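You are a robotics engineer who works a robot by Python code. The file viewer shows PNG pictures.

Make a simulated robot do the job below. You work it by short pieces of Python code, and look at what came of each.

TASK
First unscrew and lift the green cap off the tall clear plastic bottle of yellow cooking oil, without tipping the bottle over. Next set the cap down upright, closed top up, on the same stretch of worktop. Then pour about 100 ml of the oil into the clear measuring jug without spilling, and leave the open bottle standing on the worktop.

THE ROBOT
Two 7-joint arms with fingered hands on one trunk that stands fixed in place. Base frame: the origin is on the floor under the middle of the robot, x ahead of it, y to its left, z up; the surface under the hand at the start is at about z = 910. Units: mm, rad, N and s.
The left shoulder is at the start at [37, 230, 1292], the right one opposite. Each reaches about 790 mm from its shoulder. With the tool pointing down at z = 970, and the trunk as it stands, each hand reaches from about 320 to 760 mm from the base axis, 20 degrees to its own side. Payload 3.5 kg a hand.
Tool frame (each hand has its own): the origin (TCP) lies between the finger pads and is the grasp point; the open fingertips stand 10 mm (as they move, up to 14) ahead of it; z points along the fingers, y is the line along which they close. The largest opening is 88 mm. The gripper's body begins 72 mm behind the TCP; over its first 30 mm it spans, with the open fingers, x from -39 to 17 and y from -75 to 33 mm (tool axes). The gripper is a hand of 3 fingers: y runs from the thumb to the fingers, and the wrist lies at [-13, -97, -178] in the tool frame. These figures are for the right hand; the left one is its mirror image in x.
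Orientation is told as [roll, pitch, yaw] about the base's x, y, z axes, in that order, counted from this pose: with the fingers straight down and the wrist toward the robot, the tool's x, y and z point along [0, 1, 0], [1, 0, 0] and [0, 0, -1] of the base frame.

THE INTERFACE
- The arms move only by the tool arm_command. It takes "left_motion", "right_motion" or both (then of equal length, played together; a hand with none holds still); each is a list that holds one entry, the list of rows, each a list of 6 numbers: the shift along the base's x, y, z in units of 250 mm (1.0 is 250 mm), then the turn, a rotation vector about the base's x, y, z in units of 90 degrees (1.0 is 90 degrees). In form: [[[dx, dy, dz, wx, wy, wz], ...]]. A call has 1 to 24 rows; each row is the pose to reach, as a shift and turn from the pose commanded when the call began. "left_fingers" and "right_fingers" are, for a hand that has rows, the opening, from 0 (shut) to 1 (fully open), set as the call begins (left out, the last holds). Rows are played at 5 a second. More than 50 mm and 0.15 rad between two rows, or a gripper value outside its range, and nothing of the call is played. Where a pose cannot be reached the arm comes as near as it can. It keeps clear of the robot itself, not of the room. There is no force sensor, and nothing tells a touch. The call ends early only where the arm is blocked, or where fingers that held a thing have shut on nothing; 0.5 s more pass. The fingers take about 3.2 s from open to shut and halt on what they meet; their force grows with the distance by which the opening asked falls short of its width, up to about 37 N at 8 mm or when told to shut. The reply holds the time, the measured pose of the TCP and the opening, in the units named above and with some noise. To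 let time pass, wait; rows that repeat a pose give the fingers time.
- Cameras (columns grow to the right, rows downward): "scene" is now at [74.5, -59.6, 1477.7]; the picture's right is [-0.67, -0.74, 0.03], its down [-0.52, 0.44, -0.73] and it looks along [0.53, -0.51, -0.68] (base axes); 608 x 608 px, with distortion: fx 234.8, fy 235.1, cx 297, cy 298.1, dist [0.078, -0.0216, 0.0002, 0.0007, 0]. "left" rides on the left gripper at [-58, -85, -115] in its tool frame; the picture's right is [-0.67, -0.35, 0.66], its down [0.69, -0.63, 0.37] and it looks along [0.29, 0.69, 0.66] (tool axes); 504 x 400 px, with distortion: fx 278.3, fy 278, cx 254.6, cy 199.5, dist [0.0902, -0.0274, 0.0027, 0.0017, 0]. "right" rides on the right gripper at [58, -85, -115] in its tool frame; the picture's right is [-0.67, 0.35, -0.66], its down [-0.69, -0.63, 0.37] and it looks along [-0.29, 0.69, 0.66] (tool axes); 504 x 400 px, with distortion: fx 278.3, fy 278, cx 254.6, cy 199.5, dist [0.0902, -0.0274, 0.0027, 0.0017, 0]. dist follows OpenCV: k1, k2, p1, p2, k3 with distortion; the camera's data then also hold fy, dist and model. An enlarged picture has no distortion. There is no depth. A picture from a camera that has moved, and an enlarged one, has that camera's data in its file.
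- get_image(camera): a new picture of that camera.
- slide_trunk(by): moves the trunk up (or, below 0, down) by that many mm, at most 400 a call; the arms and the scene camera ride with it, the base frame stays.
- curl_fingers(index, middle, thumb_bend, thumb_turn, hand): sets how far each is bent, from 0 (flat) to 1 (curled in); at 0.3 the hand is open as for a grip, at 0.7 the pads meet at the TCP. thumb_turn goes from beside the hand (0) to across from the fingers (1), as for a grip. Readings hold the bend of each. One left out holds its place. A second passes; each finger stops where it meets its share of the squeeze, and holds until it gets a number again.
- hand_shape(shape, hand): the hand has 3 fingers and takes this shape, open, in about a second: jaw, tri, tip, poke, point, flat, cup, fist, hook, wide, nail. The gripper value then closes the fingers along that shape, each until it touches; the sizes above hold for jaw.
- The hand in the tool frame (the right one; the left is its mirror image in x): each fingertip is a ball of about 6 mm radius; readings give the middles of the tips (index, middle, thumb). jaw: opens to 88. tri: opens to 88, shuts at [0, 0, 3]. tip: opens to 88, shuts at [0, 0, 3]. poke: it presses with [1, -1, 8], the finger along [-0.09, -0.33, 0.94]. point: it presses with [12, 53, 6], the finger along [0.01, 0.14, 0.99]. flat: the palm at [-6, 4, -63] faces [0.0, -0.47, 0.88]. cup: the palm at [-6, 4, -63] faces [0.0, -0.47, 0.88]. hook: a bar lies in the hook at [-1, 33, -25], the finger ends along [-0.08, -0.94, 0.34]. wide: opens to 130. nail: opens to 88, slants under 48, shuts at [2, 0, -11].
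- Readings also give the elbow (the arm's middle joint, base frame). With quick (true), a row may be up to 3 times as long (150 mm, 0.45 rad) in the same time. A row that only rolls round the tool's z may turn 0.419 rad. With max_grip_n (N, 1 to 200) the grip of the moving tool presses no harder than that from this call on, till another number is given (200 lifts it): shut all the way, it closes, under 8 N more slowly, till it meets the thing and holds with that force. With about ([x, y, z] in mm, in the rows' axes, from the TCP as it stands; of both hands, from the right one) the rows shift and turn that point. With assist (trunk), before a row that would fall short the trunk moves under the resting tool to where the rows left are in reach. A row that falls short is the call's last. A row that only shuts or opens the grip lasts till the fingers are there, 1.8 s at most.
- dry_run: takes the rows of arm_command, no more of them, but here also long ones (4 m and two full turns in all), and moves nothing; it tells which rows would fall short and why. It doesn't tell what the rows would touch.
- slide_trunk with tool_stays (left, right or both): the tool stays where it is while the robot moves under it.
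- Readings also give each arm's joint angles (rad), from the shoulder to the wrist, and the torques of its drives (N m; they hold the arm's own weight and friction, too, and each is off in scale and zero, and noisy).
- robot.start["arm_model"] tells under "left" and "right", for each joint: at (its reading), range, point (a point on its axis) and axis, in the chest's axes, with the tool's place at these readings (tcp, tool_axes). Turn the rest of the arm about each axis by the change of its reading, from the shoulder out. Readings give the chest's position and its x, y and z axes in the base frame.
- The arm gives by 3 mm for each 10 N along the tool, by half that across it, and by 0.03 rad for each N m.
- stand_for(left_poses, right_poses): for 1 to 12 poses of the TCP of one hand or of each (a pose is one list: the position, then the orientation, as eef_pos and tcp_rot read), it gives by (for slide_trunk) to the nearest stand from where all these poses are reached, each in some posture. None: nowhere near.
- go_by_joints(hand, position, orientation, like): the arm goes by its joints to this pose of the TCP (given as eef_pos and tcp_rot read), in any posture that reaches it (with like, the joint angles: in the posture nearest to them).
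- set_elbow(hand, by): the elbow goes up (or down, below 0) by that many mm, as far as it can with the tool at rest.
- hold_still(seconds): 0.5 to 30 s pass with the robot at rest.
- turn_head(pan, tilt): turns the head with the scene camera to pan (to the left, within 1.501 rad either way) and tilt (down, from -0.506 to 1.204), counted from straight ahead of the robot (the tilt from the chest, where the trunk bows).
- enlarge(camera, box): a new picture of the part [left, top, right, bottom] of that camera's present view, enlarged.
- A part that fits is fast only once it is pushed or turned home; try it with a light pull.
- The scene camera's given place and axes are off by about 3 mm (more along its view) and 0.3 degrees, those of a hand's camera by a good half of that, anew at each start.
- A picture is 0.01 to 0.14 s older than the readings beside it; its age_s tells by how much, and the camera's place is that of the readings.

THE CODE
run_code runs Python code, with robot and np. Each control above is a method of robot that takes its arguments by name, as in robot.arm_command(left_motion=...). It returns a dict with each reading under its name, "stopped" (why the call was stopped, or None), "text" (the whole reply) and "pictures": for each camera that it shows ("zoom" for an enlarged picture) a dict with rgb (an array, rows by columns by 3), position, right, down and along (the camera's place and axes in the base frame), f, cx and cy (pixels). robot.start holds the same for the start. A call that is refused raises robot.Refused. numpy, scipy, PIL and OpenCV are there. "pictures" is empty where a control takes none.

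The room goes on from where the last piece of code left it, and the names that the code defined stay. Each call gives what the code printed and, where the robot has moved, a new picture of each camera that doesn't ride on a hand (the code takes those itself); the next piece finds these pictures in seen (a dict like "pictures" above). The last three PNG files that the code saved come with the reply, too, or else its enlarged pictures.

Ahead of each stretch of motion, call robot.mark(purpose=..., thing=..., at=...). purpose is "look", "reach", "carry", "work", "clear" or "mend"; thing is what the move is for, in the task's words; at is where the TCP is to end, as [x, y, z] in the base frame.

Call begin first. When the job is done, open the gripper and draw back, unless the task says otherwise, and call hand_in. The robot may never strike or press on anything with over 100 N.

Request:
begin()

```text
The code runs in /workdir/runs/start0.
time_s: 0.0
left_eef_pos: [400.7, -63.0, 1382.4]
left_tcp_rot: [0.001, 0.001, -0.001]
left_grip_width: 87.6
left_shape: jaw
left_bend: [0.3, 0.3, 0.3, 0.97]
left_fingertips: [[-4.6, 48.9, 2.3], [9.7, 50.0, 3.7], [-0.1, -50.5, 0.7]]
left_joint angles: [2.325, 0.6, -1.306, 1.496, 2.339, -2.002, 2.077]
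left_joint torques: [14.57, 4.81, 3.53, -2.32, -0.37, -0.13, 0.05]
left_elbow: [255.3, 227.2, 1501.4]
right_eef_pos: [333.8, -450.4, 1326.0]
right_tcp_rot: [0.004, 0.001, 0.003]
right_grip_width: 87.6
right_shape: jaw
right_bend: [0.3, 0.3, 0.3, 0.97]
right_fingertips: [[5.1, 49.4, 2.4], [-9.1, 50.2, 3.6], [-0.1, -49.3, 0.8]]
right_joint angles: [-0.166, 1.691, 0.974, 1.871, 2.396, -2.032, 1.047]
right_joint torques: [3.49, 9.7, 4.65, -1.96, 0.05, 0.14, 0.05]
right_elbow: [31.1, -536.2, 1320.9]
trunk travel left (down, up): [-336.0, 118.0]
chest position: [-15.6, -1.5, 1259.9]
chest axes: [[0.9992, 0.0003, -0.04], [-0.0002, 1.0, 0.0019], [0.04, -0.0019, 0.9992]]
head pan, tilt: [-0.74, 0.717]
at 0 s; pictures: scene
```

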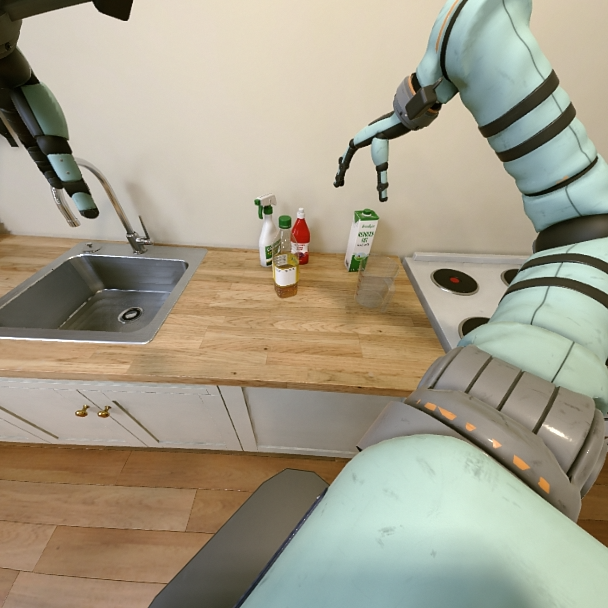

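```python
import json
print(robot.start.keys())
print(robot.start['arm_model'])
from PIL import Image
def info(p): return {k:(v if k!='rgb' else v.shape) for k,v in p.items()}
p=robot.start['pictures']['scene']; print(info(p))
z=robot.enlarge(camera='scene',box=[240,180,410,350]); print(info(z['pictures']['zoom']))
Image.fromarray(z['pictures']['zoom']['rgb']).save('z.png')
for c in ['left','right']:
    r=robot.get_image(camera=c); print(info(r['pictures'][c])); Image.fromarray(r['pictures'][c]['rgb']).save(c+'.png')
```

```text
dict_keys(['stopped', 'text', 'time_s', 'left_eef_pos', 'left_tcp_rot', 'left_grip_width', 'left_shape', 'left_bend', 'left_fingertips', 'left_joint angles', 'left_joint torques', 'left_elbow', 'right_eef_pos', 'right_tcp_rot', 'right_grip_width', 'right_shape', 'right_bend', 'right_fingertips', 'right_joint angles', 'right_joint torques', 'right_elbow', 'trunk travel left (down, up)', 'chest position', 'chest axes', 'head pan, tilt', 'pictures', 'arm_model'])
{'left': {'at': [2.32425, 0.59987, -1.30638, 1.49592, 2.33926, -2.00102, 2.07677], 'range': [[-1.15192, 2.96706], [-0.40143, 2.56563], [-2.56563, 2.56563], [0.03491, 2.51327], [-2.86234, 2.86234], [-2.86234, 2.86234], [-3.00197, 3.00197]], 'point': [[38.2, 175.4, 0.8], [52.7, 232.9, 32.8], [115.5, 241.1, 97.1], [263.0, 231.4, 250.2], [290.4, 146.0, 284.3], [306.1, -45.5, 313.6], [341.0, -45.7, 271.1]], 'axis': [[0.0003, -0.9559, -0.2937], [-0.6851, -0.2142, 0.6962], [-0.6958, -0.0903, -0.7125], [0.7176, -0.0475, -0.6948], [-0.0809, 0.9852, -0.1509], [-0.903, 0.419, -0.095], [-0.634, 0.0028, 0.7734]], 'slides': [False, False, False, False, False, False, False], 'tcp': [410.2, -58.8, 139.9], 'tool_axes': [[-0.0004, 1.0, -0.004], [0.9992, 0.0006, 0.0409], [0.0409, -0.004, -0.9992]]}, 'right':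 {'at': [-0.16668, 1.69122, 0.97389, 1.87152, 2.39546, -2.03209, 1.04667], 'range': [[-1.15192, 2.96706], [-0.40143, 2.56563], [-2.56563, 2.56563], [0.03491, 2.51327], [-2.86234, 2.86234], [-2.86234, 2.86234], [-3.00197, 3.00197]], 'point': [[38.1, -170.6, 1.5], [34.8, -237.9, 1.8], [32.1, -327.5, 13.1], [45.7, -534.6, 60.2], [111.7, -528.4, 129.5], [241.2, -458.3, 256.4], [276.1, -458.4, 213.9]], 'axis': [[-0.0005, -0.9548, 0.2973], [-0.9864, 0.0494, 0.157], [-0.0299, -0.9918, 0.1244], [-0.7249, 0.1072, 0.6805], [0.6662, 0.3604, 0.6529], [0.8972, -0.4325, 0.0893], [0.6337, -0.0018, -0.7736]], 'slides': [False, False, False, False, False, False, False], 'tcp': [345.2, -446.0, 82.6], 'tool_axes': [[-0.0007, 1.0, -0.0029], [0.9992, 0.0008, 0.0405], [0.0405, -0.0028, -0.9992]]}}
{'position': array([  74.5,  -59.6, 1477.7]), 'right': array([-0.6733, -0.7389,  0.0256]), 'down': array([-0.5154,  0.4443, -0.7328]), 'along': array([ 0.5301, -0.5066, -0.68  ]), 'f': 234.8, 'cx': 297.0, 'cy': 298.1, 'fy': 235.1, 'dist': array([ 0.078 , -0.0216,  0.0002,  0.0007,  0.    ]), 'model': 'radial', 'age_s': 0.049, 'rgb': (608, 608, 3)}
{'position': array([  74.5,  -59.6, 1477.7]), 'right': array([-0.6733, -0.7389,  0.0256]), 'down': array([-0.5154,  0.4443, -0.7328]), 'along': array([ 0.5301, -0.5066, -0.68  ]), 'f': 851.3, 'cx': 205.6, 'cy': 420.4, 'age_s': 0.049, 'rgb': (608, 608, 3)}
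{'position': array([ 315.8, -122.7, 1497.7]), 'right': array([-0.3486, -0.6699, -0.6555]), 'down': array([-0.6305,  0.6852, -0.3648]), 'along': array([ 0.6935,  0.2861, -0.6612]), 'f': 278.3, 'cx': 254.6, 'cy': 199.5, 'fy': 278.0, 'dist': array([ 0.0902, -0.0274,  0.0027,  0.0017,  0.    ]), 'model': 'radial', 'age_s': 0.047, 'rgb': (400, 504, 3)}
{'position': array([ 249.3, -393.3, 1442.4]), 'right': array([ 0.3508, -0.669 ,  0.6553]), 'down': array([-0.6283, -0.687 , -0.365 ]), 'along': array([ 0.6944, -0.2836, -0.6614]), 'f': 278.3, 'cx': 254.6, 'cy': 199.5, 'fy': 278.0, 'dist': array([ 0.0902, -0.0274,  0.0027,  0.0017,  0.    ]), 'model': 'radial', 'age_s': 0.043, 'rgb': (400, 504, 3)}
at 0 s; pictures: z.png, left.png, right.png
```

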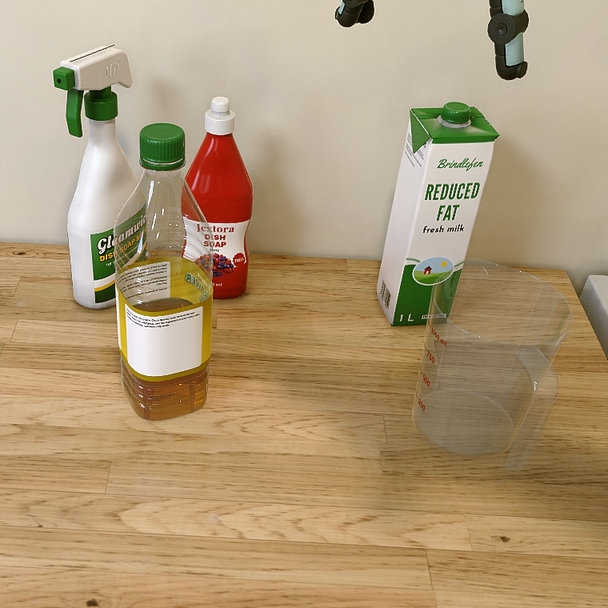

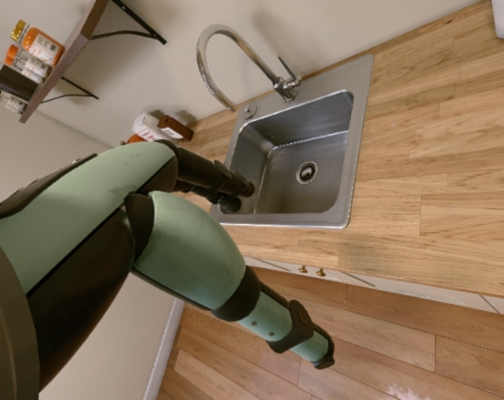

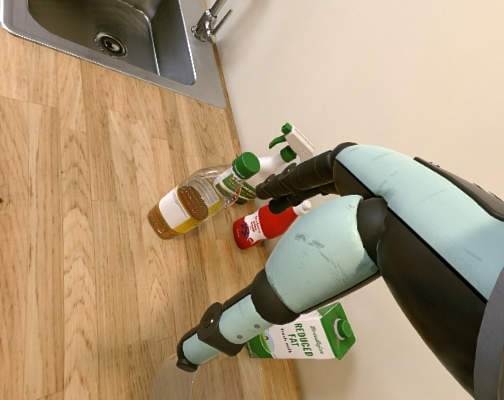

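```python
import cv2
from scipy.spatial.transform import Rotation as Rot
def ray(p,u,v):
    if 'dist' in p:
        K=np.array([[p['f'],0,p['cx']],[0,p.get('fy',p['f']),p['cy']],[0,0,1]])
        x,y=cv2.undistortPoints(np.array([[[u,v]]],float),K,np.array(p['dist'],float))[0,0]
    else:
        x,y=(u-p['cx'])/p['f'],(v-p['cy'])/p.get('fy',p['f'])
    d=x*p['right']+y*p['down']+p['along']; return np.array(p['position'],float),d/np.linalg.norm(d)
def onz(p,u,v,z):
    o,d=ray(p,u,v); return o+d*(z-o[2])/d[2]
def proj(p,X):
    X=np.atleast_2d(np.array(X,float))-p['position']
    c=np.stack([X@p['right'],X@p['down'],X@p['along']],1)
    K=np.array([[p['f'],0,p['cx']],[0,p.get('fy',p['f']),p['cy']],[0,0,1]])
    return cv2.projectPoints(c,np.zeros(3),np.zeros(3),K,np.array(p.get('dist',np.zeros(5)),float))[0][:,0]
def tri(*rays):
    A=np.zeros((3,3));b=np.zeros(3)
    for o,d in rays:
        M=np.eye(3)-np.outer(d,d);A+=M;b+=M@o
    X=np.linalg.solve(A,b)
    return X,[np.linalg.norm(np.cross(X-o,d)) for o,d in rays]
def zoom(cam,box,name):
    p=robot.enlarge(camera=cam,box=box)['pictures']['zoom']; Image.fromarray(p['rgb']).save(name); return p
np.set_printoptions(precision=3,suppress=True,linewidth=150)
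zb=zoom('scene',[240,210,330,300],'a.png')
zr=zoom('right',[140,130,270,260],'b.png')
zj=zoom('scene',[340,240,415,315],'c.png')
print(info(zb),info(zr),info(zj))
S0=robot.start['pictures']['scene']
```

```text
{'position': array([  74.5,  -59.6, 1477.7]), 'right': array([-0.673, -0.739,  0.026]), 'down': array([-0.515,  0.444, -0.733]), 'along': array([ 0.53 , -0.507, -0.68 ]), 'f': 1592.0, 'cx': 384.5, 'cy': 592.8, 'age_s': 0.049, 'rgb': (608, 608, 3)} {'position': array([ 249.3, -393.3, 1442.4]), 'right': array([ 0.351, -0.669,  0.655]), 'down': array([-0.628, -0.687, -0.365]), 'along': array([ 0.694, -0.284, -0.661]), 'f': 849.9, 'cx': 401.3, 'cy': 211.5, 'age_s': 0.043, 'rgb': (396, 504, 3)} {'position': array([  74.5,  -59.6, 1477.7]), 'right': array([-0.673, -0.739,  0.026]), 'down': array([-0.515,  0.444, -0.733]), 'along': array([ 0.53 , -0.507, -0.68 ]), 'f': 1917.3, 'cx': -343.1, 'cy': 470.5, 'age_s': 0.049, 'rgb': (608, 608, 3)}
at 0 s; pictures: a.png, b.png, c.png
```

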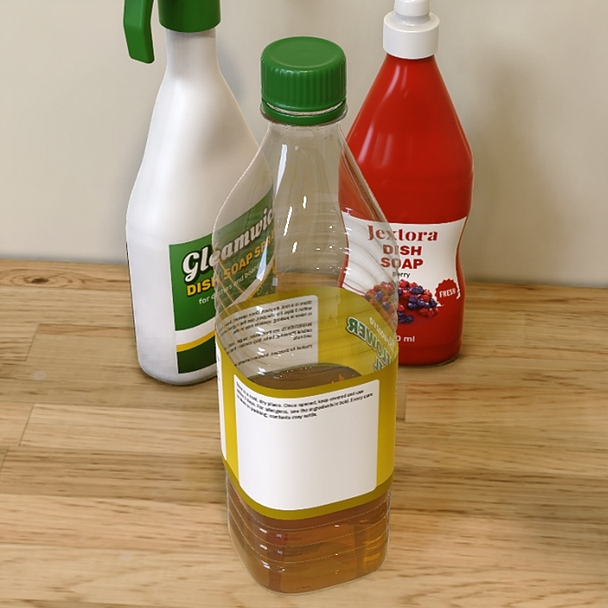

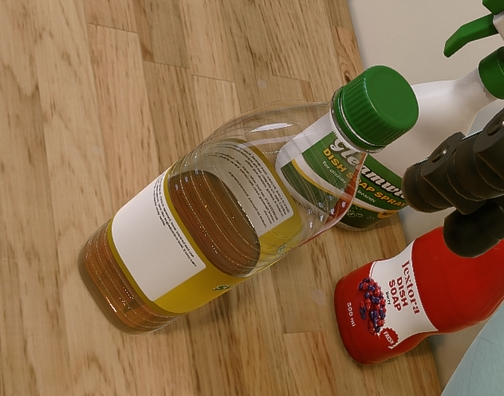

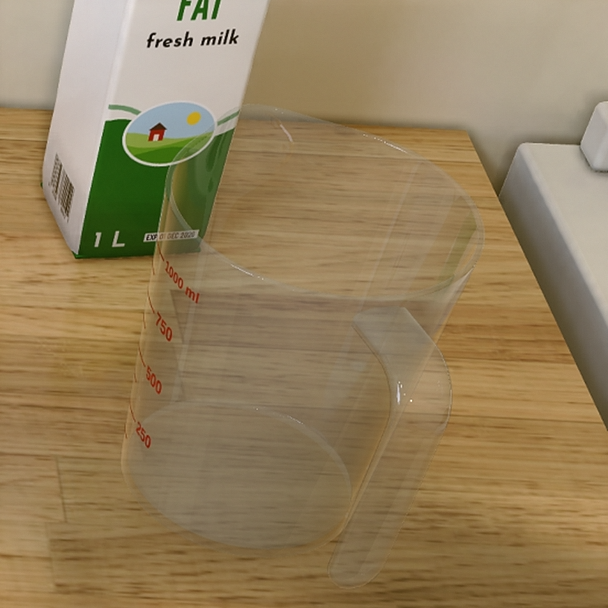

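```python
print('cap top',tri(ray(zb,303.5,53),ray(zr,390,96)))
print('label corner TR',tri(ray(zb,379,380),ray(zr,206,268)))
print('label corner TL',tri(ray(zb,234,375),ray(zr,165,175)))
print('label corner BR',tri(ray(zb,376,490),ray(zr,153,301)))
for n,(u,v) in dict(b1=(285,592),b2=(380,568),b3=(232,545),b4=(255,580)).items(): print(n,onz(zb,u,v,910))
for n,(u,v) in dict(b1=(80,262),b2=(128,333),b3=(84,245),b4=(152,331)).items(): print(n,onz(zr,u,v,910))
print('jug bottom')
for u,v in [(128,460),(160,515),(250,548),(330,535),(351,490),(300,420),(200,402)]: print(onz(zj,u,v,912))
print('milk');
for u,v in [(75,258),(198,252),(43,190)]: print(onz(zj,u,v,910))
print('soap',onz(zb,420,366,910),onz(zr,365,362,910),'spray',onz(zb,180,385,910))
print('edge',[onz(S0,u,v,910) for u,v in [(0,370),(220,378),(410,390)]])
print('wall',[onz(S0,u,v,910) for u,v in [(210,248),(330,254),(400,257)]])
print('stove',[onz(S0,u,v,910) for u,v in [(440,345),(400,257)]])
print('sink',[onz(S0,u,v,910) for u,v in [(150,343),(207,248)]])
za=zoom('scene',[265,207,305,247],'a.png')
zc=zoom('right',[220,140,275,195],'b.png')
zd=zoom('right',[130,300,290,400],'c.png')
```

```text
cap top (array([ 559.31 , -465.904, 1193.996]), [np.float64(0.18663126457814833), np.float64(0.1866312645783871)])
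label corner TR (array([ 519.445, -476.312, 1047.173]), [np.float64(0.1803213245624742), np.float64(0.180321324562394)])
label corner TL (array([ 551.521, -423.203, 1051.613]), [np.float64(6.695550970296602), np.float64(6.695550970296386)])
label corner BR (array([ 520.575, -476.654,  980.967]), [np.float64(0.8546629504208124), np.float64(0.8546629504205079)])
b1 [ 551.539 -443.473  910.   ]
b2 [ 532.996 -493.814  910.   ]
b3 [ 598.896 -445.682  910.   ]
b4 [ 569.01  -437.457  910.   ]
b1 [ 549.268 -434.201  910.   ]
b2 [ 532.563 -489.31   910.   ]
b3 [ 560.877 -428.535  910.   ]
b4 [ 545.322 -501.528  910.   ]
jug bottom
[ 384.919 -642.947  912.   ]
[ 354.333 -625.206  912.   ]
[ 317.151 -637.805  912.   ]
[ 299.253 -670.343  912.   ]
[ 308.985 -701.534  912.   ]
[ 350.22  -724.222  912.   ]
[ 387.543 -699.852  912.   ]
milk
[ 495.968 -745.753  910.   ]
[ 458.723 -797.343  910.   ]
[ 544.468 -780.079  910.   ]
soap [ 655.507 -638.495  910.   ] [ 650.465 -659.266  910.   ] spray [ 735.16  -513.343  910.   ]
edge [array([803.367, 247.334, 910.   ]), array([ 424.291, -132.103,  910.   ]), array([  85.475, -469.442,  910.   ])]
wall [array([1013.396, -409.318,  910.   ]), array([ 634.446, -788.731,  910.   ]), array([  417.78 , -1002.683,   910.   ])]
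stove [array([  96.576, -663.175,  910.   ]), array([  417.78 , -1002.683,   910.   ])]
sink [array([651.105, -41.546, 910.   ]), array([1021.448, -399.284,  910.   ])]
at 0 s; pictures: a.png, b.png, c.png
```

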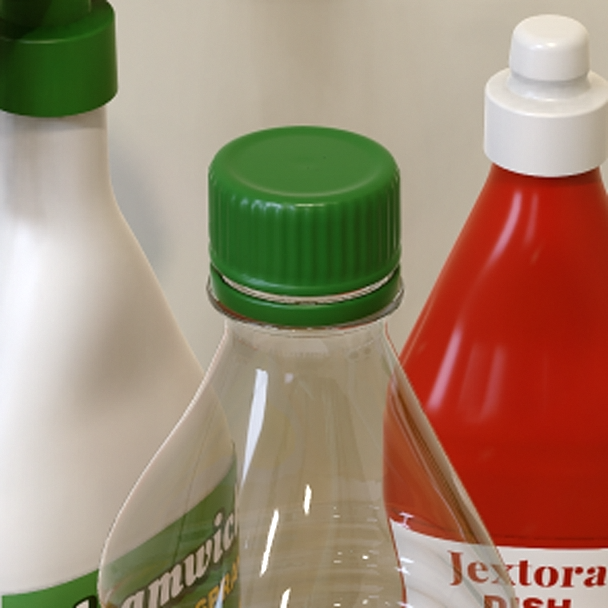

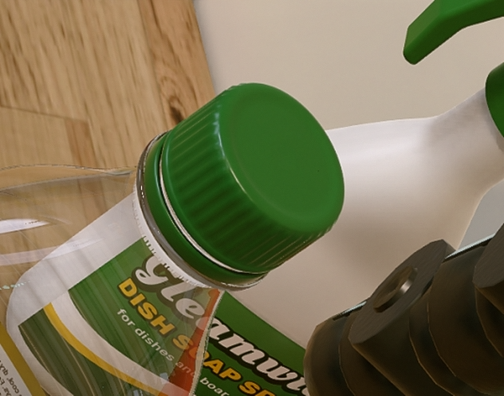

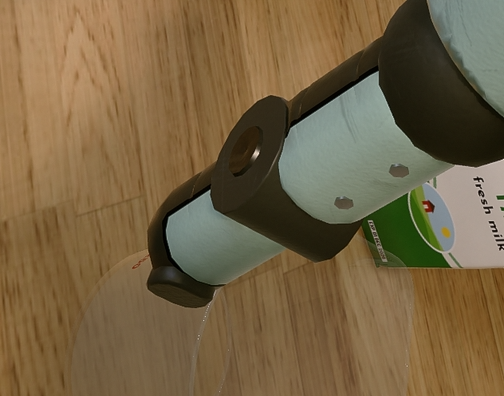

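```python
print('cap top',tri(ray(za,304,160),ray(zc,279,153)))
print('milk corner',tri(ray(zj,198,252),ray(zd,376,266)))
R0=robot.get_image(camera='right')['pictures']['right']; L0=robot.get_image(camera='left')['pictures']['left']
# ortho photos to check the worktop height
def ortho(p,z,x0,x1,y0,y1,s=1.0):
    xs=np.arange(x0,x1,s);ys=np.arange(y0,y1,s)
    G=np.stack(np.meshgrid(xs,ys),-1).reshape(-1,2)
    uv=proj(p,np.c_[G,np.full(len(G),z)]).reshape(len(ys),len(xs),2).astype(np.float32)
    return cv2.remap(p['rgb'],uv[...,0],uv[...,1],cv2.INTER_LINEAR)
s1=robot.enlarge(camera='scene',box=[200,270,320,390])['pictures']['zoom']
r1=robot.enlarge(camera='right',box=[0,100,200,260])['pictures']['zoom']
for z in range(898,924,2):
    a=ortho(s1,z,450,600,-380,-280).astype(np.float32).mean(2);b=ortho(r1,z,450,600,-380,-280).astype(np.float32).mean(2)
    a-=cv2.GaussianBlur(a,(0,0),6);b-=cv2.GaussianBlur(b,(0,0),6)
    print(z,round(np.corrcoef(a.ravel(),b.ravel())[0,1],3),end='; ')
B=np.array([559.3,-465.9])
def prof(p,u,v,C=B):
    o,d=ray(p,u,v); t=((C-o[:2])@d[:2])/(d[:2]@d[:2]); X=o+t*d
    n=np.array([-d[1],d[0]]);n/=np.linalg.norm(n)
    return round((X[:2]-C)@n,1),round(X[2],1)
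print()
for uv in [(209,175),(400,175),(209,255),(401,255),(206,288),(404,288),(224,330),(386,328),(100,560),(490,540)]: print(uv,prof(za,*uv))
for uv in [(213,235),(395,235),(216,320),(398,320),(222,440),(395,440),(228,520),(390,520)]: print(uv,prof(zb,*uv))
for uv in [(252,108),(345,205),(190,152),(275,262),(112,216),(187,312),(84,243),(152,331)]: print(uv,prof(zr,*uv))
```

```text
cap top (array([ 559.375, -465.803, 1194.72 ]), [np.float64(0.27688741225371827), np.float64(0.276887412253675)])
milk corner (array([ 451.374, -781.771,  921.745]), [np.float64(0.6750321015771549), np.float64(0.6750321015770425)])
898 -0.154; 900 -0.05; 902 -0.026; 904 -0.056; 906 -0.08; 908 -0.035; 910 -0.034; 912 -0.065; 914 -0.067; 916 -0.035; 918 0.091; 920 0.645; 922 0.85; 
(209, 175) (np.float64(17.4), np.float64(1191.7))
(400, 175) (np.float64(-17.6), np.float64(1192.0))
(209, 255) (np.float64(17.8), np.float64(1176.3))
(401, 255) (np.float64(-17.9), np.float64(1176.5))
(206, 288) (np.float64(18.5), np.float64(1169.7))
(404, 288) (np.float64(-18.6), np.float64(1169.9))
(224, 330) (np.float64(15.3), np.float64(1161.2))
(386, 328) (np.float64(-15.2), np.float64(1161.8))
(100, 560) (np.float64(40.9), np.float64(1113.6))
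(490, 540) (np.float64(-36.1), np.float64(1117.8))
(213, 235) (np.float64(41.0), np.float64(1110.7))
(395, 235) (np.float64(-40.3), np.float64(1110.7))
(216, 320) (np.float64(41.7), np.float64(1066.2))
(398, 320) (np.float64(-43.1), np.float64(1066.2))
(222, 440) (np.float64(42.0), np.float64(996.4))
(395, 440) (np.float64(-43.8), np.float64(996.1))
(228, 520) (np.float64(41.1), np.float64(944.6))
(390, 520) (np.float64(-42.7), np.float64(944.0))
(252, 108) (np.float64(36.3), np.float64(1118.1))
(345, 205) (np.float64(-32.8), np.float64(1131.6))
(190, 152) (np.float64(39.4), np.float64(1057.0))
(275, 262) (np.float64(-40.0), np.float64(1060.4))
(112, 216) (np.float64(40.1), np.float64(955.3))
(187, 312) (np.float64(-39.2), np.float64(957.4))
(84, 243) (np.float64(38.3), np.float64(907.5))
(152, 331) (np.float64(-38.3), np.float64(908.5))
at 0 s; pictures: 013_zoom.png, 014_zoom.png
```

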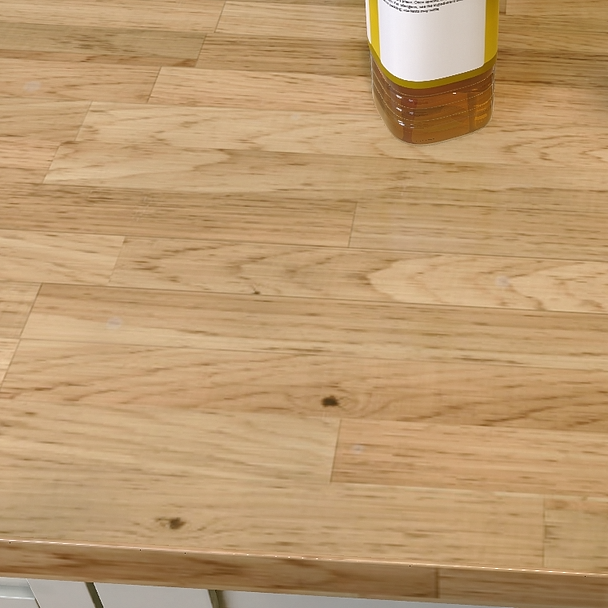

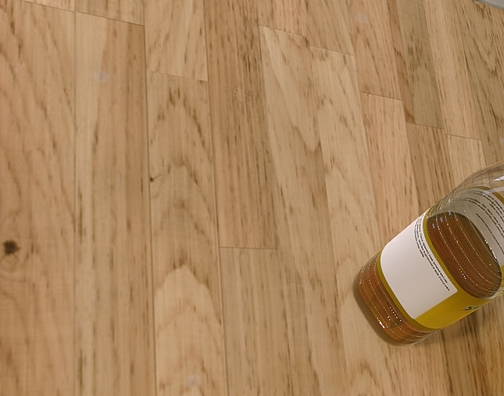

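```python
l1=robot.enlarge(camera='left',box=[330,40,504,280])['pictures']['zoom']
s2=robot.enlarge(camera='scene',box=[140,250,270,380])['pictures']['zoom']
r2=robot.enlarge(camera='right',box=[0,40,200,200])['pictures']['zoom']
def hp(a):
    a=a.astype(np.float32).mean(2); return a-cv2.GaussianBlur(a,(0,0),6)
def zcheck(p,q,reg,zs):
    out=[]
    for z in zs:
        a=hp(ortho(p,z,*reg));b=hp(ortho(q,z,*reg))
        out.append((z,round(float(np.corrcoef(a.ravel(),b.ravel())[0,1]),2)))
    return sorted(out,key=lambda t:-t[1])[:3]
zs=np.arange(905,935,0.5)
print(zcheck(s1,r1,(450,600,-380,-280),zs))
print(zcheck(s2,l1,(560,680,-300,-200),zs),zcheck(r2,l1,(560,680,-300,-200),zs),zcheck(r2,s2,(560,680,-300,-200),zs))
ZT=921.5
o1=ortho(zb,ZT+3,500,620,-526,-406,0.25);o2=ortho(zr,ZT+3,500,620,-526,-406,0.25)
o3=ortho(zb,1055,500,620,-526,-406,0.25);o4=ortho(zr,1055,500,620,-526,-406,0.25)
Image.fromarray(np.vstack([np.hstack([o1,o2]),np.hstack([o3,o4])])).save('a.png')
from scipy.optimize import least_squares
def circ(P):
    r=least_squares(lambda c:np.linalg.norm(P[:,:2]-c[:2],axis=1)-c[2],[*P[:,:2].mean(0),40]); return r.x,np.abs(r.fun).max()
print(circ(np.array([onz(zj,u,v,ZT+2) for u,v in [(128,460),(160,515),(250,548),(330,535),(351,490),(300,420),(200,402)]])))
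for z in range(1050,1110,10):
    print(z,circ(np.array([onz(zj,u,v,z) for u,v in [(200,243),(250,275),(330,297),(400,298),(455,277),(484,230),(460,185),(400,146),(340,122)]])))
zj2=zoom('scene',[350,247,405,302],'b.png')
zb2=zoom('scene',[265,248,310,293],'c.png')
```

```text
[(np.float64(921.5), 0.94), (np.float64(921.0), 0.92), (np.float64(922.0), 0.85)]
[(np.float64(920.5), 0.77), (np.float64(921.0), 0.77), (np.float64(920.0), 0.75)] [(np.float64(923.0), 0.65), (np.float64(923.5), 0.65), (np.float64(922.5), 0.64)] [(np.float64(922.5), 0.93), (np.float64(922.0), 0.91), (np.float64(923.0), 0.83)]
(array([ 342.362, -661.726,   47.469]), np.float64(1.5672267409193594))
1050 (array([ 352.214, -679.516,   61.543]), np.float64(1.550779921528843))
1060 (array([ 345.721, -665.022,   60.104]), np.float64(1.5145213314927872))
1070 (array([ 339.227, -650.528,   58.665]), np.float64(1.4782627406920525))
1080 (array([ 332.734, -636.034,   57.226]), np.float64(1.442004151063756))
1090 (array([ 326.241, -621.539,   55.788]), np.float64(1.4057455587403211))
1100 (array([ 319.748, -607.045,   54.349]), np.float64(1.369486968484722))
at 0 s; pictures: a.png, b.png, c.png
```

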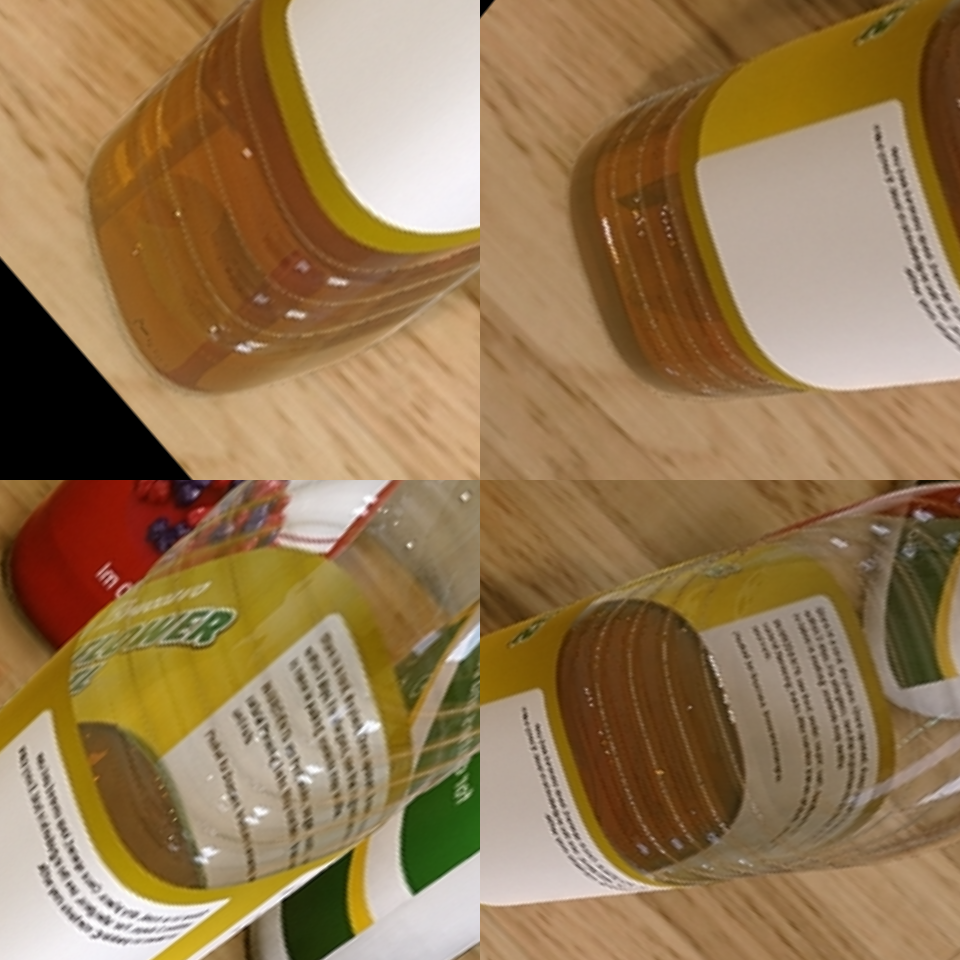

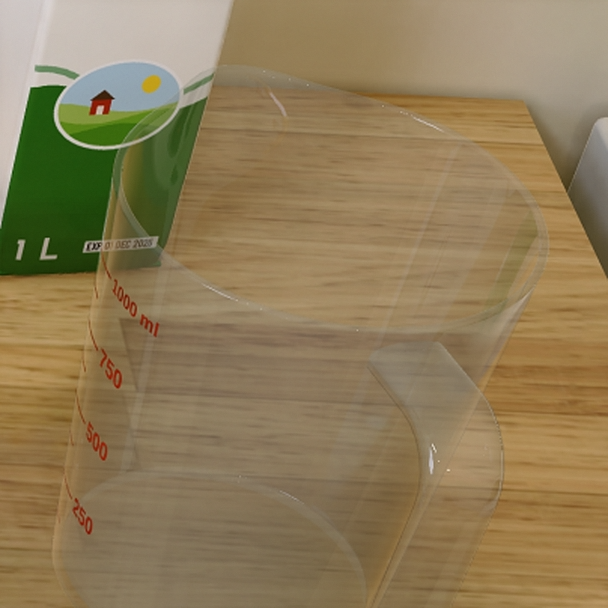

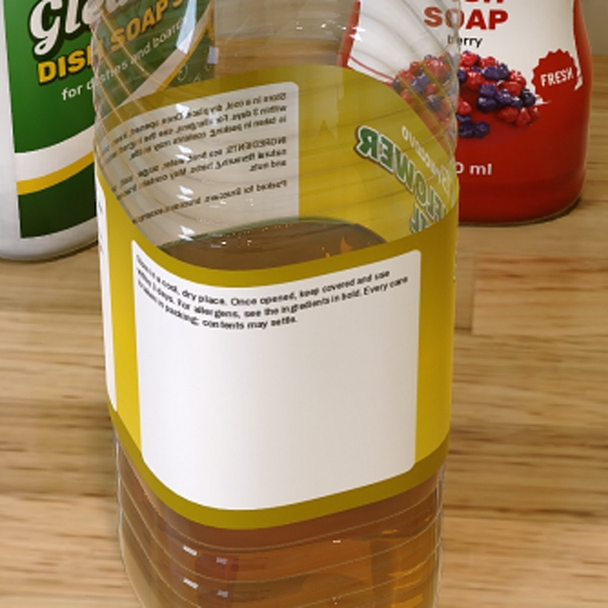

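```python
R00=np.array([[0,1,0],[1,0,0],[0,0,-1.]]).T
def Rof(rpy): return Rot.from_euler('xyz',rpy).as_matrix()@R00
def rpyof(R): return Rot.from_matrix(R@R00.T).as_euler('xyz')
st=robot.start
zh=robot.enlarge(camera='scene',box=[320,70,460,210])['pictures']['zoom']
im=zh['rgb'].copy()
P=np.array(st['right_eef_pos']);Rr=Rof(st['right_tcp_rot'])
for y in range(-100,81,20):
    a=proj(zh,[P+Rr@[0,y,-160],P+Rr@[0,y,20]]).astype(int); cv2.line(im,tuple(a[0]),tuple(a[1]),(255,0,0) if y==0 else (0,0,255),1)
for z in range(-160,21,20):
    a=proj(zh,[P+Rr@[0,-100,z],P+Rr@[0,80,z]]).astype(int); cv2.line(im,tuple(a[0]),tuple(a[1]),(255,0,0) if z==0 else (0,0,255),1)
def toolplane(p,P,R,x=0,s=0.25):
    ys=np.arange(-110,90,s);zs=np.arange(-160,30,s)
    G=np.stack(np.meshgrid(ys,zs),-1).reshape(-1,2)
    uv=proj(p,P+np.c_[np.full(len(G),x),G]@R.T).reshape(len(zs),len(ys),2).astype(np.float32)
    o=cv2.remap(p['rgb'],uv[...,0],uv[...,1],cv2.INTER_CUBIC)
    for y in range(-100,90,20): o[:,int((y+110)/s)]=(255,0,0) if y==0 else (0,0,255)
    for z in range(-160,30,20): o[int((z+160)/s)]=(255,0,0) if z==0 else (0,0,255)
    return o
Image.fromarray(zh['rgb']).save('a.png');Image.fromarray(toolplane(zh,P,Rr)).save('b.png')
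# label top edge -> superellipse
pts=[(zb2,uv) for uv in [(100,175),(115,205),(140,235),(170,258),(210,269),(250,269),(300,261),(350,251),(400,239),(435,222),(455,198),(100,125),(130,103),(170,88),(220,76),(270,68),(320,65),(360,72),(400,95)]]
def se_r(th,a,n): return a/(np.abs(np.cos(th))**n+np.abs(np.sin(th))**n)**(1/n)
def res(x):
    a,n,yaw,z,cx,cy=x;out=[]
    for p,uv in pts:
        q=onz(p,*uv,z)[:2]-[cx,cy]; out.append(np.linalg.norm(q)-se_r(np.arctan2(q[1],q[0])-yaw,a,n))
    return np.r_[out,(cx-B[0])*1,(cy-B[1])*1]
r=least_squares(res,[37,4,-0.3,1054,*B]);print(r.x,np.degrees(r.x[2]),np.abs(r.fun).max())
zr2=robot.enlarge(camera='right',box=[165,160,235,230])['pictures']['zoom']
im=zr2['rgb'].copy();th=np.linspace(0,2*np.pi,60)
for z,col in [(r.x[3],(255,0,0)),(1013,(0,0,255))]:
    rr=se_r(th-r.x[2],r.x[0],r.x[1])
    for uv in proj(zr2,np.c_[r.x[4]+rr*np.cos(th),r.x[5]+rr*np.sin(th),np.full(60,z)]): cv2.circle(im,tuple(np.round(uv).astype(int)),1,col,-1)
Image.fromarray(im).resize((1008,792)).save('c.png')
```

```text
[  39.844    3.076   -0.347 1055.55   559.52  -465.632] -19.86228599973081 0.768092050494495
at 0 s; pictures: a.png, b.png, c.png
```

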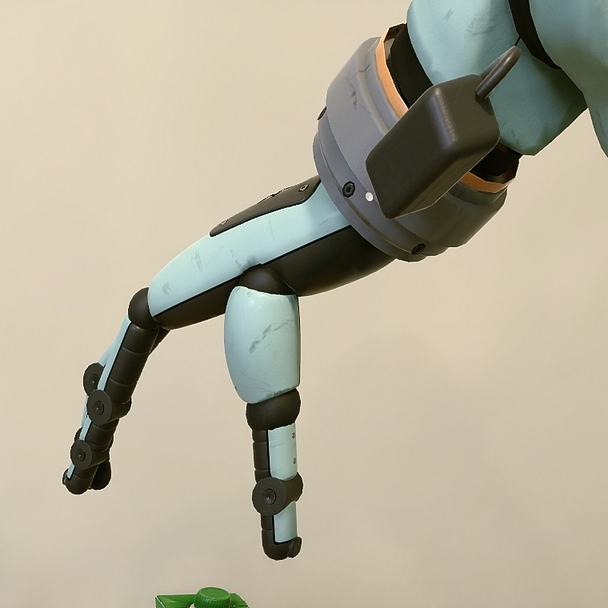

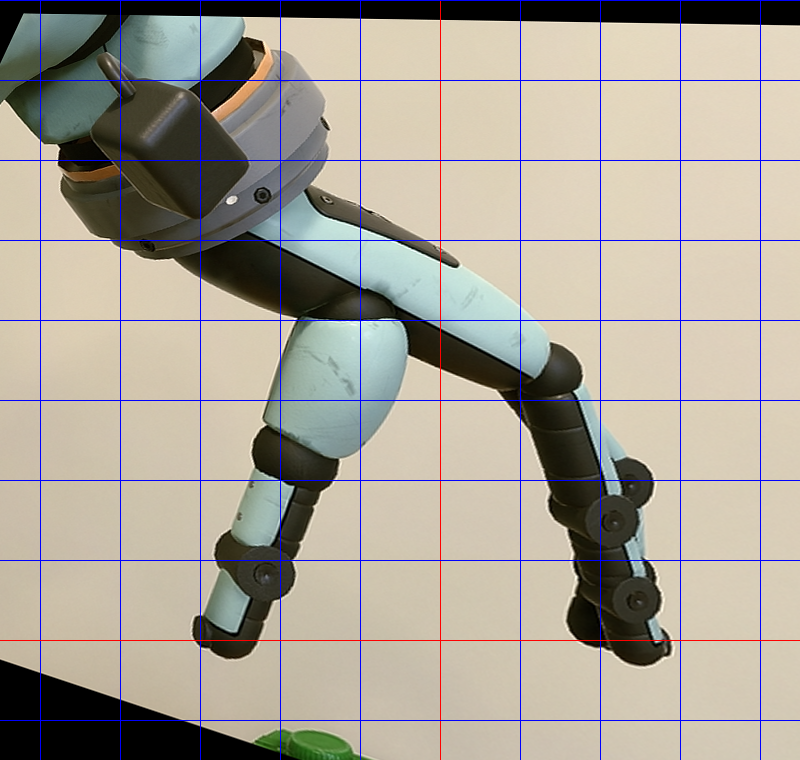

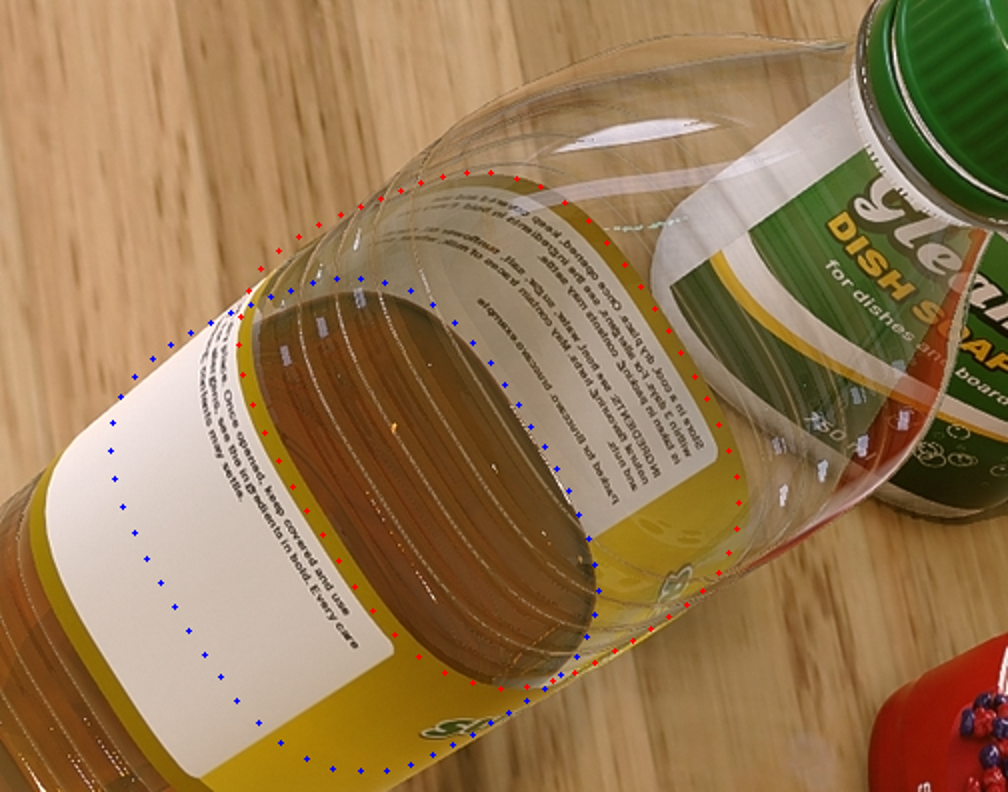

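```python
AM=robot.start['arm_model']
def chest(st): return np.array(st['chest position']),np.array(st['chest axes']).T
def fk(h,q,st=None,full=False):
    st=st or ST
    m=AM[h];R=np.eye(3);t=np.zeros(3);pts=[];axs=[]
    for i in range(7):
        a=np.array(m['axis'][i]);a/=np.linalg.norm(a);p=np.array(m['point'][i])
        pts.append(R@p+t);axs.append(R@a)
        Ri=Rot.from_rotvec(a*(q[i]-m['at'][i])).as_matrix()
        t=R@(p-Ri@p)+t;R=R@Ri
    c,C=chest(st)
    P=c+C@(R@np.array(m['tcp'])+t);RR=C@R@np.array(m['tool_axes']).T
    if full: return P,RR,c+np.array(pts)@C.T,np.array(axs)@C.T
    return P,RR
ST=robot.start
for h in ['left','right']:
    P,R,pts,ax=fk(h,ST[h+'_joint angles'],full=True);print(P,rpyof(R),pts[3])
CMD={h:(np.array(ST[h+'_eef_pos']),Rof(ST[h+'_tcp_rot'])) for h in ['left','right']}
def rows_of(h,poses):
    P0,R0_=CMD[h]
    return [[*((np.array(P)-P0)/250),*(Rot.from_matrix(R@R0_.T).as_rotvec()/(np.pi/2))] for P,R in poses]
def fl(rows): return [[[float(v) for v in r] for r in rows]]
def Rside(az,tilt=0):
    a=np.radians(az);z=np.array([np.cos(a),np.sin(a),0]);x=np.array([0,0,1.]);y=np.cross(z,x)
    return Rot.from_rotvec(z*np.radians(tilt)).as_matrix()@np.stack([x,y,z],1)
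def Rdown(yaw): return Rof([0,0,np.radians(yaw)])
def dry(h,poses):
    try: return robot.dry_run(**{h+'_motion':fl(rows_of(h,poses))})['text']
    except robot.Refused as e: return 'REFUSED '+str(e)
print(dry('right',[((465,-432,1035),Rside(-20)),((555,-464,1035),Rside(-20)),((450,-210,1035),Rside(10)),((480,-520,1100),Rside(-50)),((490,-540,1110),Rside(-50,50)),((490,-540,1110),Rside(-50,100))]))
print(dry('left',[((450,-210,1250),Rdown(-40))]+[((450,-210,1188),Rdown(y)) for y in range(-40,-150,-10)]))
print(dry('left',[((450,-210,1250),Rdown(-40))]+[((450,-210,1188),Rdown(y)) for y in range(-40,80,10)]))
```

```text
[ 399.79   -60.39  1383.608] [-0.002 -0.002  0.001] [ 256.978  229.493 1500.001]
[ 332.717 -447.506 1328.013] [ 0.    -0.001  0.001] [  32.598 -536.212 1317.15 ]
right hand would fall short: row 4 (row 4: the arm would meet the robot's body; short by 9.0 mm and 0.035 rad; another posture of the arm reaches the last pose; with assist the robot looks for a place from which the rows are in reach)
right fingertips at the last pose, as now bent (base frame): [[492.0, -538.0, 1063.0], [504.0, -530.0, 1065.0], [482.0, -546.0, 1162.0]]
left hand would fall short: row 10, 11, 12 (row 10: the arm is stretched; short by 1.0 mm and 0.122 rad; no clear posture reaches the last pose from here; it does with the tool turned by [-0.401, -0.332, 0.0] rad about the base axes; with assist the robot looks for a place from which the rows are in reach)
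left fingertips at the last pose, as now bent (base frame): [[408.0, -237.0, 1188.0], [416.0, -249.0, 1187.0], [487.0, -177.0, 1189.0]]
left hand would fall short: row 7, 8, 9, 10, 11, 12, 13 (row 7: the arm would meet the robot's body; short by 0.0 mm and 0.14 rad; no clear posture reaches the last pose from here; with assist the robot looks for a place from which the rows are in reach)
left fingertips at the last pose, as now bent (base frame): [[470.0, -165.0, 1188.0], [457.0, -160.0, 1187.0], [432.0, -257.0, 1189.0]]
at 0 s; pictures: scene
```

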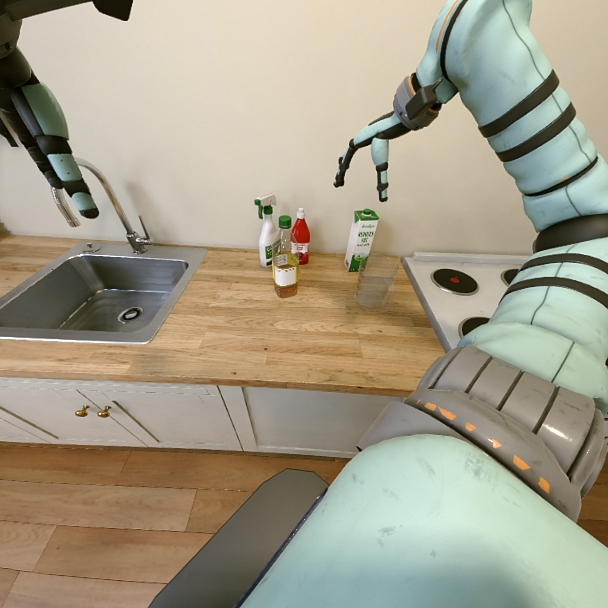

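```python
import re,time
def short(t):
    m=re.search(r'would fall short: row (\d+).*?\((row \d+: [^;]*;[^;]*)',t)
    return (int(m.group(1)),m.group(2)) if m else (None,t.split('\n')[0][:80])
t0=time.time()
for U in [(450,-210),(480,-170),(510,-140),(540,-110),(420,-230)]:
    a=short(dry('left',[((*U,1250),Rdown(-40))]+[((*U,1188),Rdown(y)) for y in range(-80,-175,-5)]))
    b=short(dry('left',[((*U,1250),Rdown(-40))]+[((*U,1188),Rdown(y)) for y in range(-10,90,5)]))
    print(U,a[0] and -80-5*(a[0]-3),a[1],'|',b[0] and -10+5*(b[0]-3),b[1])
print(time.time()-t0)
def ik(h,q,P,R,st=None,it=60,mid=0.02):
    q=np.array(q,float);rg=np.array(AM[h]['range']);m=rg.mean(1);hw=(rg[:,1]-rg[:,0])/2
    for k in range(it):
        p,r,pts,ax=fk(h,q,st,True)
        e=np.r_[(np.array(P)-p)/300,Rot.from_matrix(R@r.T).as_rotvec()]
        J=np.vstack([np.cross(ax,p-pts).T/300,ax.T])
        Ji=J.T@np.linalg.inv(J@J.T+1e-4*np.eye(6))
        dq=Ji@e
        if k<5: dq+=(np.eye(7)-Ji@J)@(-mid*((q-m)/hw)**3*10)
        n=np.abs(dq).max()
        if n>0.2:dq*=0.2/n
        q=np.clip(q+dq,rg[:,0]+.02,rg[:,1]-.02)
        if k>=5 and np.abs(e).max()<1e-4:break
    return q,np.abs(e).max()
def interp(A,Bp,n):
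    (P0,R0_),(P1,R1)=A,Bp;w=Rot.from_matrix(R1@R0_.T).as_rotvec()
    return [(np.array(P0)+(np.array(P1)-np.array(P0))*s,Rot.from_rotvec(w*s).as_matrix()@R0_) for s in np.arange(1,n+1)/n]
def sim(h,poses,q=None,A=None,st=None,n=10,mid=0.02):
    q=ST[h+'_joint angles'] if q is None else q;A=A or CMD[h]
    for Bp in poses:
        em=0
        for P,R in interp(A,Bp,n): q,e=ik(h,q,P,R,st,mid=mid);em=max(em,e)
        pts=fk(h,q,st,True)[2];print(np.round(Bp[0]),q.round(2),'err',round(em,3),'elbow',pts[3].round(),'wrist',pts[5].round());A=Bp
    return q
sim('right',[((465,-432,1035),Rside(-20)),((555,-464,1035),Rside(-20)),((450,-210,1035),Rside(10)),((480,-520,1100),Rside(-50)),((490,-540,1110),Rside(-50,50)),((490,-540,1110),Rside(-50,100))])
sim('left',[((480,-170,1188),Rdown(y)) for y in [-110,-80,-50,-20,10,40]])
```

```text
(450, -210) -115 row 10: the arm is stretched; short by 0.0 mm and 0.14 rad | 5 row 6: the arm would meet the robot's body; short by 0.0 mm and 0.14 rad
(480, -170) -115 row 10: the arm is stretched; short by 1.0 mm and 0.087 rad | 20 row 9: the arm would meet the robot's body; short by 0.0 mm and 0.087 rad
(510, -140) -110 row 9: the arm is stretched; short by 2.0 mm and 0.087 rad | 30 row 11: the arm would meet the robot's body; short by 0.0 mm and 0.087 rad
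(540, -110) -100 row 7: the arm is stretched; short by 1.0 mm and 0.052 rad | 40 row 13: the arm would meet the robot's body; short by 0.0 mm and 0.122 rad
(420, -230) -115 row 10: the arm would meet the robot's body; short by 0.0 mm and 0.07 rad | -5 row 4: the arm would meet the robot's body; short by 0.0 mm and 0.122 rad
10.500023126602173
[ 465 -432 1035] [ 0.18 -0.38  0.53  1.9  -1.36 -0.57  2.76] err 0.0 elbow [  85. -138.  981.] wrist [ 331. -280. 1022.]
[ 555 -464 1035] [ 0.38 -0.07  0.45  1.53 -1.26 -0.8   2.98] err 0.0 elbow [ 151. -222.  984.] wrist [ 421. -312. 1022.]
[ 450 -210 1035] [-0.21 -0.16 -0.28  2.07 -1.17 -0.76  2.83] err 0.0 elbow [ -21. -184.  965.] wrist [ 258. -146. 1022.]
[ 480 -520 1100] [ 0.61 -0.19  0.72  1.61 -1.49 -1.15  2.98] err 0.06 elbow [ 200. -181. 1016.] wrist [ 440. -322. 1087.]
[ 490 -540 1110] [ 1.15 -0.32  1.38  1.76 -1.13 -0.9   2.91] err 0.067 elbow [ 277. -122. 1118.] wrist [ 431. -357. 1176.]
[ 490 -540 1110] [ 1.87 -0.01  2.3   1.94 -0.32 -0.83  2.14] err 0.0 elbow [ 330. -143. 1315.] wrist [ 372. -406. 1208.]
[ 480 -170 1188] [ 1.73 -0.06 -0.59  0.49  2.15 -1.89 -0.44] err 0.0 elbow [ 313.   98. 1299.] wrist [ 525.  -83. 1366.]
[ 480 -170 1188] [ 1.58  0.12 -0.77  1.04  1.86 -1.59  0.21] err 0.0 elbow [ 335.  158. 1267.] wrist [ 476.  -72. 1366.]
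[ 480 -170 1188] [ 1.67  0.22 -1.01  1.26  1.65 -1.48  0.92] err 0.0 elbow [ 340.  177. 1296.] wrist [ 427.  -88. 1366.]
[ 480 -170 1188] [ 1.81  0.19 -1.18  1.26  1.62 -1.66  1.62] err 0.0 elbow [ 330.  153. 1331.] wrist [ 393. -125. 1366.]
[ 480 -170 1188] [ 1.97  0.05 -1.33  1.05  1.84 -1.91  2.18] err 0.0 elbow [ 305.  102. 1358.] wrist [ 382. -174. 1366.]
[ 480 -170 1188] [ 2.05 -0.24 -1.31  0.49  2.03 -2.24  2.56] err 0.0 elbow [ 256.   26. 1339.] wrist [ 398. -223. 1366.]
at 0 s; pictures: scene
```

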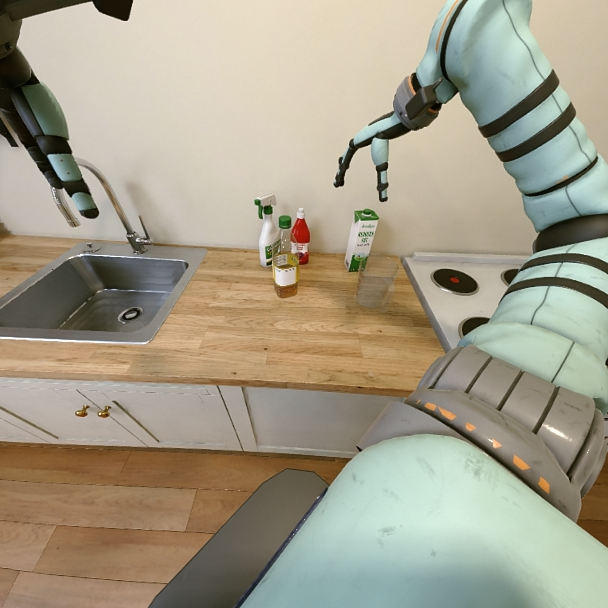

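```python
def Rpour(az,tilt,beta):
    a=np.radians(az-beta);ax=np.array([np.cos(a),np.sin(a),0])
    return Rot.from_rotvec(ax*np.radians(tilt)).as_matrix()@Rside(az)
def ikx(h,q,P,R,st=None,n=12,mid=0.05):
    for k in range(n): q,e=ik(h,q,P,R,st,mid=mid)
    return q,e
for pre in [((420,-415,1080),Rside(-20)),((440,-422,1050),Rside(-20)),((420,-450,1080),Rside(-10)),((430,-460,1070),Rside(-5))]:
    q1,e=ikx('right',[0.2,0.1,0.5,1.8,1.5,0.7,0.2],*pre);print(pre[0],q1.round(2),e,fk('right',q1,full=True)[2][3])
    q0=np.array(ST['right_joint angles'])
    print(np.array([fk('right',q0+(q1-q0)*s)[0] for s in np.linspace(0,1,9)]).round().tolist())
sim('right',[((490,-441,1035),Rside(-20)),((555,-464,1035),Rside(-20)),((520,-320,1055),Rside(5)),((480,-170,1035),Rside(35)),((510,-420,1060),Rside(-5)),((500,-520,1080),Rpour(-15,40,35)),((490,-540,1110),Rpour(-15,90,35)),((490,-540,1130),Rpour(-15,100,35))],q=q1,A=pre)
```

```text
(420, -415, 1080) [-0.05  0.28 -0.1   2.16  1.58  1.52 -0.91] 2.0696783295572155e-05 [  22.62  -321.226  968.209]
[[333.0, -448.0, 1328.0], [369.0, -420.0, 1290.0], [406.0, -400.0, 1273.0], [437.0, -393.0, 1266.0], [458.0, -402.0, 1259.0], [466.0, -420.0, 1242.0], [461.0, -438.0, 1206.0], [444.0, -441.0, 1150.0], [420.0, -415.0, 1080.0]]
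(440, -422, 1050) [-0.03  0.29 -0.1   2.02  1.57  1.46 -0.78] 1.5112579961570864e-05 [  31.849 -321.756  968.475]
[[333.0, -448.0, 1328.0], [371.0, -425.0, 1292.0], [410.0, -412.0, 1274.0], [444.0, -413.0, 1263.0], [468.0, -426.0, 1249.0], [480.0, -444.0, 1223.0], [478.0, -458.0, 1180.0], [463.0, -454.0, 1120.0], [440.0, -422.0, 1050.0]]
(420, -450, 1080) [-0.16  0.54 -0.04  2.19  1.89  1.36 -0.73] 2.5471383374527552e-05 [  -8.968 -394.247 1001.426]
[[333.0, -448.0, 1328.0], [364.0, -412.0, 1292.0], [396.0, -385.0, 1277.0], [424.0, -375.0, 1273.0], [446.0, -384.0, 1268.0], [458.0, -408.0, 1252.0], [458.0, -436.0, 1216.0], [445.0, -455.0, 1157.0], [420.0, -450.0, 1080.0]]
(430, -460, 1070) [-0.18  0.69 -0.07  2.14  1.98  1.29 -0.57] 2.9077045263841553e-05 [ -12.342 -430.463 1027.408]
[[333.0, -448.0, 1328.0], [364.0, -410.0, 1293.0], [396.0, -383.0, 1277.0], [425.0, -373.0, 1271.0], [449.0, -382.0, 1264.0], [464.0, -405.0, 1245.0], [467.0, -435.0, 1207.0], [456.0, -458.0, 1148.0], [430.0, -460.0, 1070.0]]
[ 490 -441 1035] [ 0.11  0.31 -0.07  1.8   1.61  1.39 -0.68] err 0.0 elbow [  75. -328.  975.] wrist [ 356. -289. 1022.]
[ 555 -464 1035] [ 0.3   0.29  0.02  1.52  1.64  1.25 -0.59] err 0.0 elbow [ 136. -320.  989.] wrist [ 421. -312. 1022.]
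[ 520 -320 1055] [ 0.11  0.4  -0.28  1.95  1.85  1.21 -0.69] err 0.0 elbow [  76. -348.  982.] wrist [ 334. -239. 1042.]
[ 480 -170 1035] [ 0.16  0.64 -0.69  2.07  1.94  1.07 -0.44] err 0.0 elbow [  84. -403. 1012.] wrist [ 279. -193. 1022.]
[ 510 -420 1060] [ 0.11  0.62 -0.23  1.91  1.9   1.36 -0.61] err 0.0 elbow [  74. -407. 1012.] wrist [ 341. -308. 1047.]
[ 500 -520 1080] [ 0.13  0.46  0.09  1.77  1.96  1.17 -0.  ] err 0.0 elbow [  83. -374.  995.] wrist [ 364. -372. 1056.]
[ 490 -540 1110] [0.19 0.42 0.17 1.81 2.07 1.12 0.71] err 0.0 elbow [  99. -363.  994.] wrist [ 370. -378. 1087.]
[ 490 -540 1130] [0.21 0.46 0.16 1.84 2.1  1.19 0.82] err 0.0 elbow [ 108. -372. 1000.] wrist [ 373. -375. 1110.]
at 0 s; pictures: none, as the robot has not moved
```

```python
for uv in [(0,540),(300,558),(607,576)]:
    X=onz(s1,*uv,ZT);print(X,X[0]-X[1])
print('sink',[onz(S0,u,v,ZT) for u,v in [(150,343),(207,248)]])
handpts=np.array([[5,49,2],[-9,50,3],[0,-50,1],[10,45,-30],[-15,45,-35],[0,30,-65],[58,-85,-115]])
for pre in [((435,-422,1060),Rside(-20)),((410,-412,1065),Rside(-20)),((390,-405,1070),Rside(-20))]:
    q1,e=ik('right',[-0.05,0.5,-0.1,2.1,1.7,1.5,-0.7],*pre,mid=0);print(pre[0],q1.round(2),e,fk('right',q1,full=True)[2][3])
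    dm=[]
    for s in np.linspace(0,1,11):
        P,R=fk('right',q0+(q1-q0)*s);X=P+handpts@R.T
        d=np.hypot(np.linalg.norm(X[:,:2]-B,axis=1),np.maximum(0,X[:,2]-1180));dm.append(round(d.min()))
    print(dm)
```

```text
[453.262 -94.521 921.5  ] 547.7834427190762
[ 347.016 -199.931  921.5  ] 546.9468657891745
[ 239.514 -306.896  921.5  ] 546.4095550341515
sink [array([639.425, -41.912, 921.5  ]), array([1002.266, -392.403,  921.5  ])]
(435, -422, 1060) [-0.02  0.38 -0.15  2.06  1.58  1.58 -0.82] 4.304591289212036e-15 [  33.257 -347.092  976.907]
[229, 191, 168, 152, 140, 124, 106, 89, 92, 113, 139]
(410, -412, 1065) [-0.09  0.36 -0.17  2.15  1.54  1.6  -0.86] 1.5214287138985708e-14 [  11.37  -340.813  974.665]
[229, 190, 165, 150, 138, 124, 107, 95, 104, 132, 164]
(390, -405, 1070) [-0.14  0.34 -0.19  2.23  1.51  1.62 -0.88] 3.213483311243079e-14 [  -6.278 -336.033  974.21 ]
[229, 188, 164, 149, 138, 125, 111, 103, 116, 148, 184]
at 0 s; pictures: none, as the robot has not moved
```

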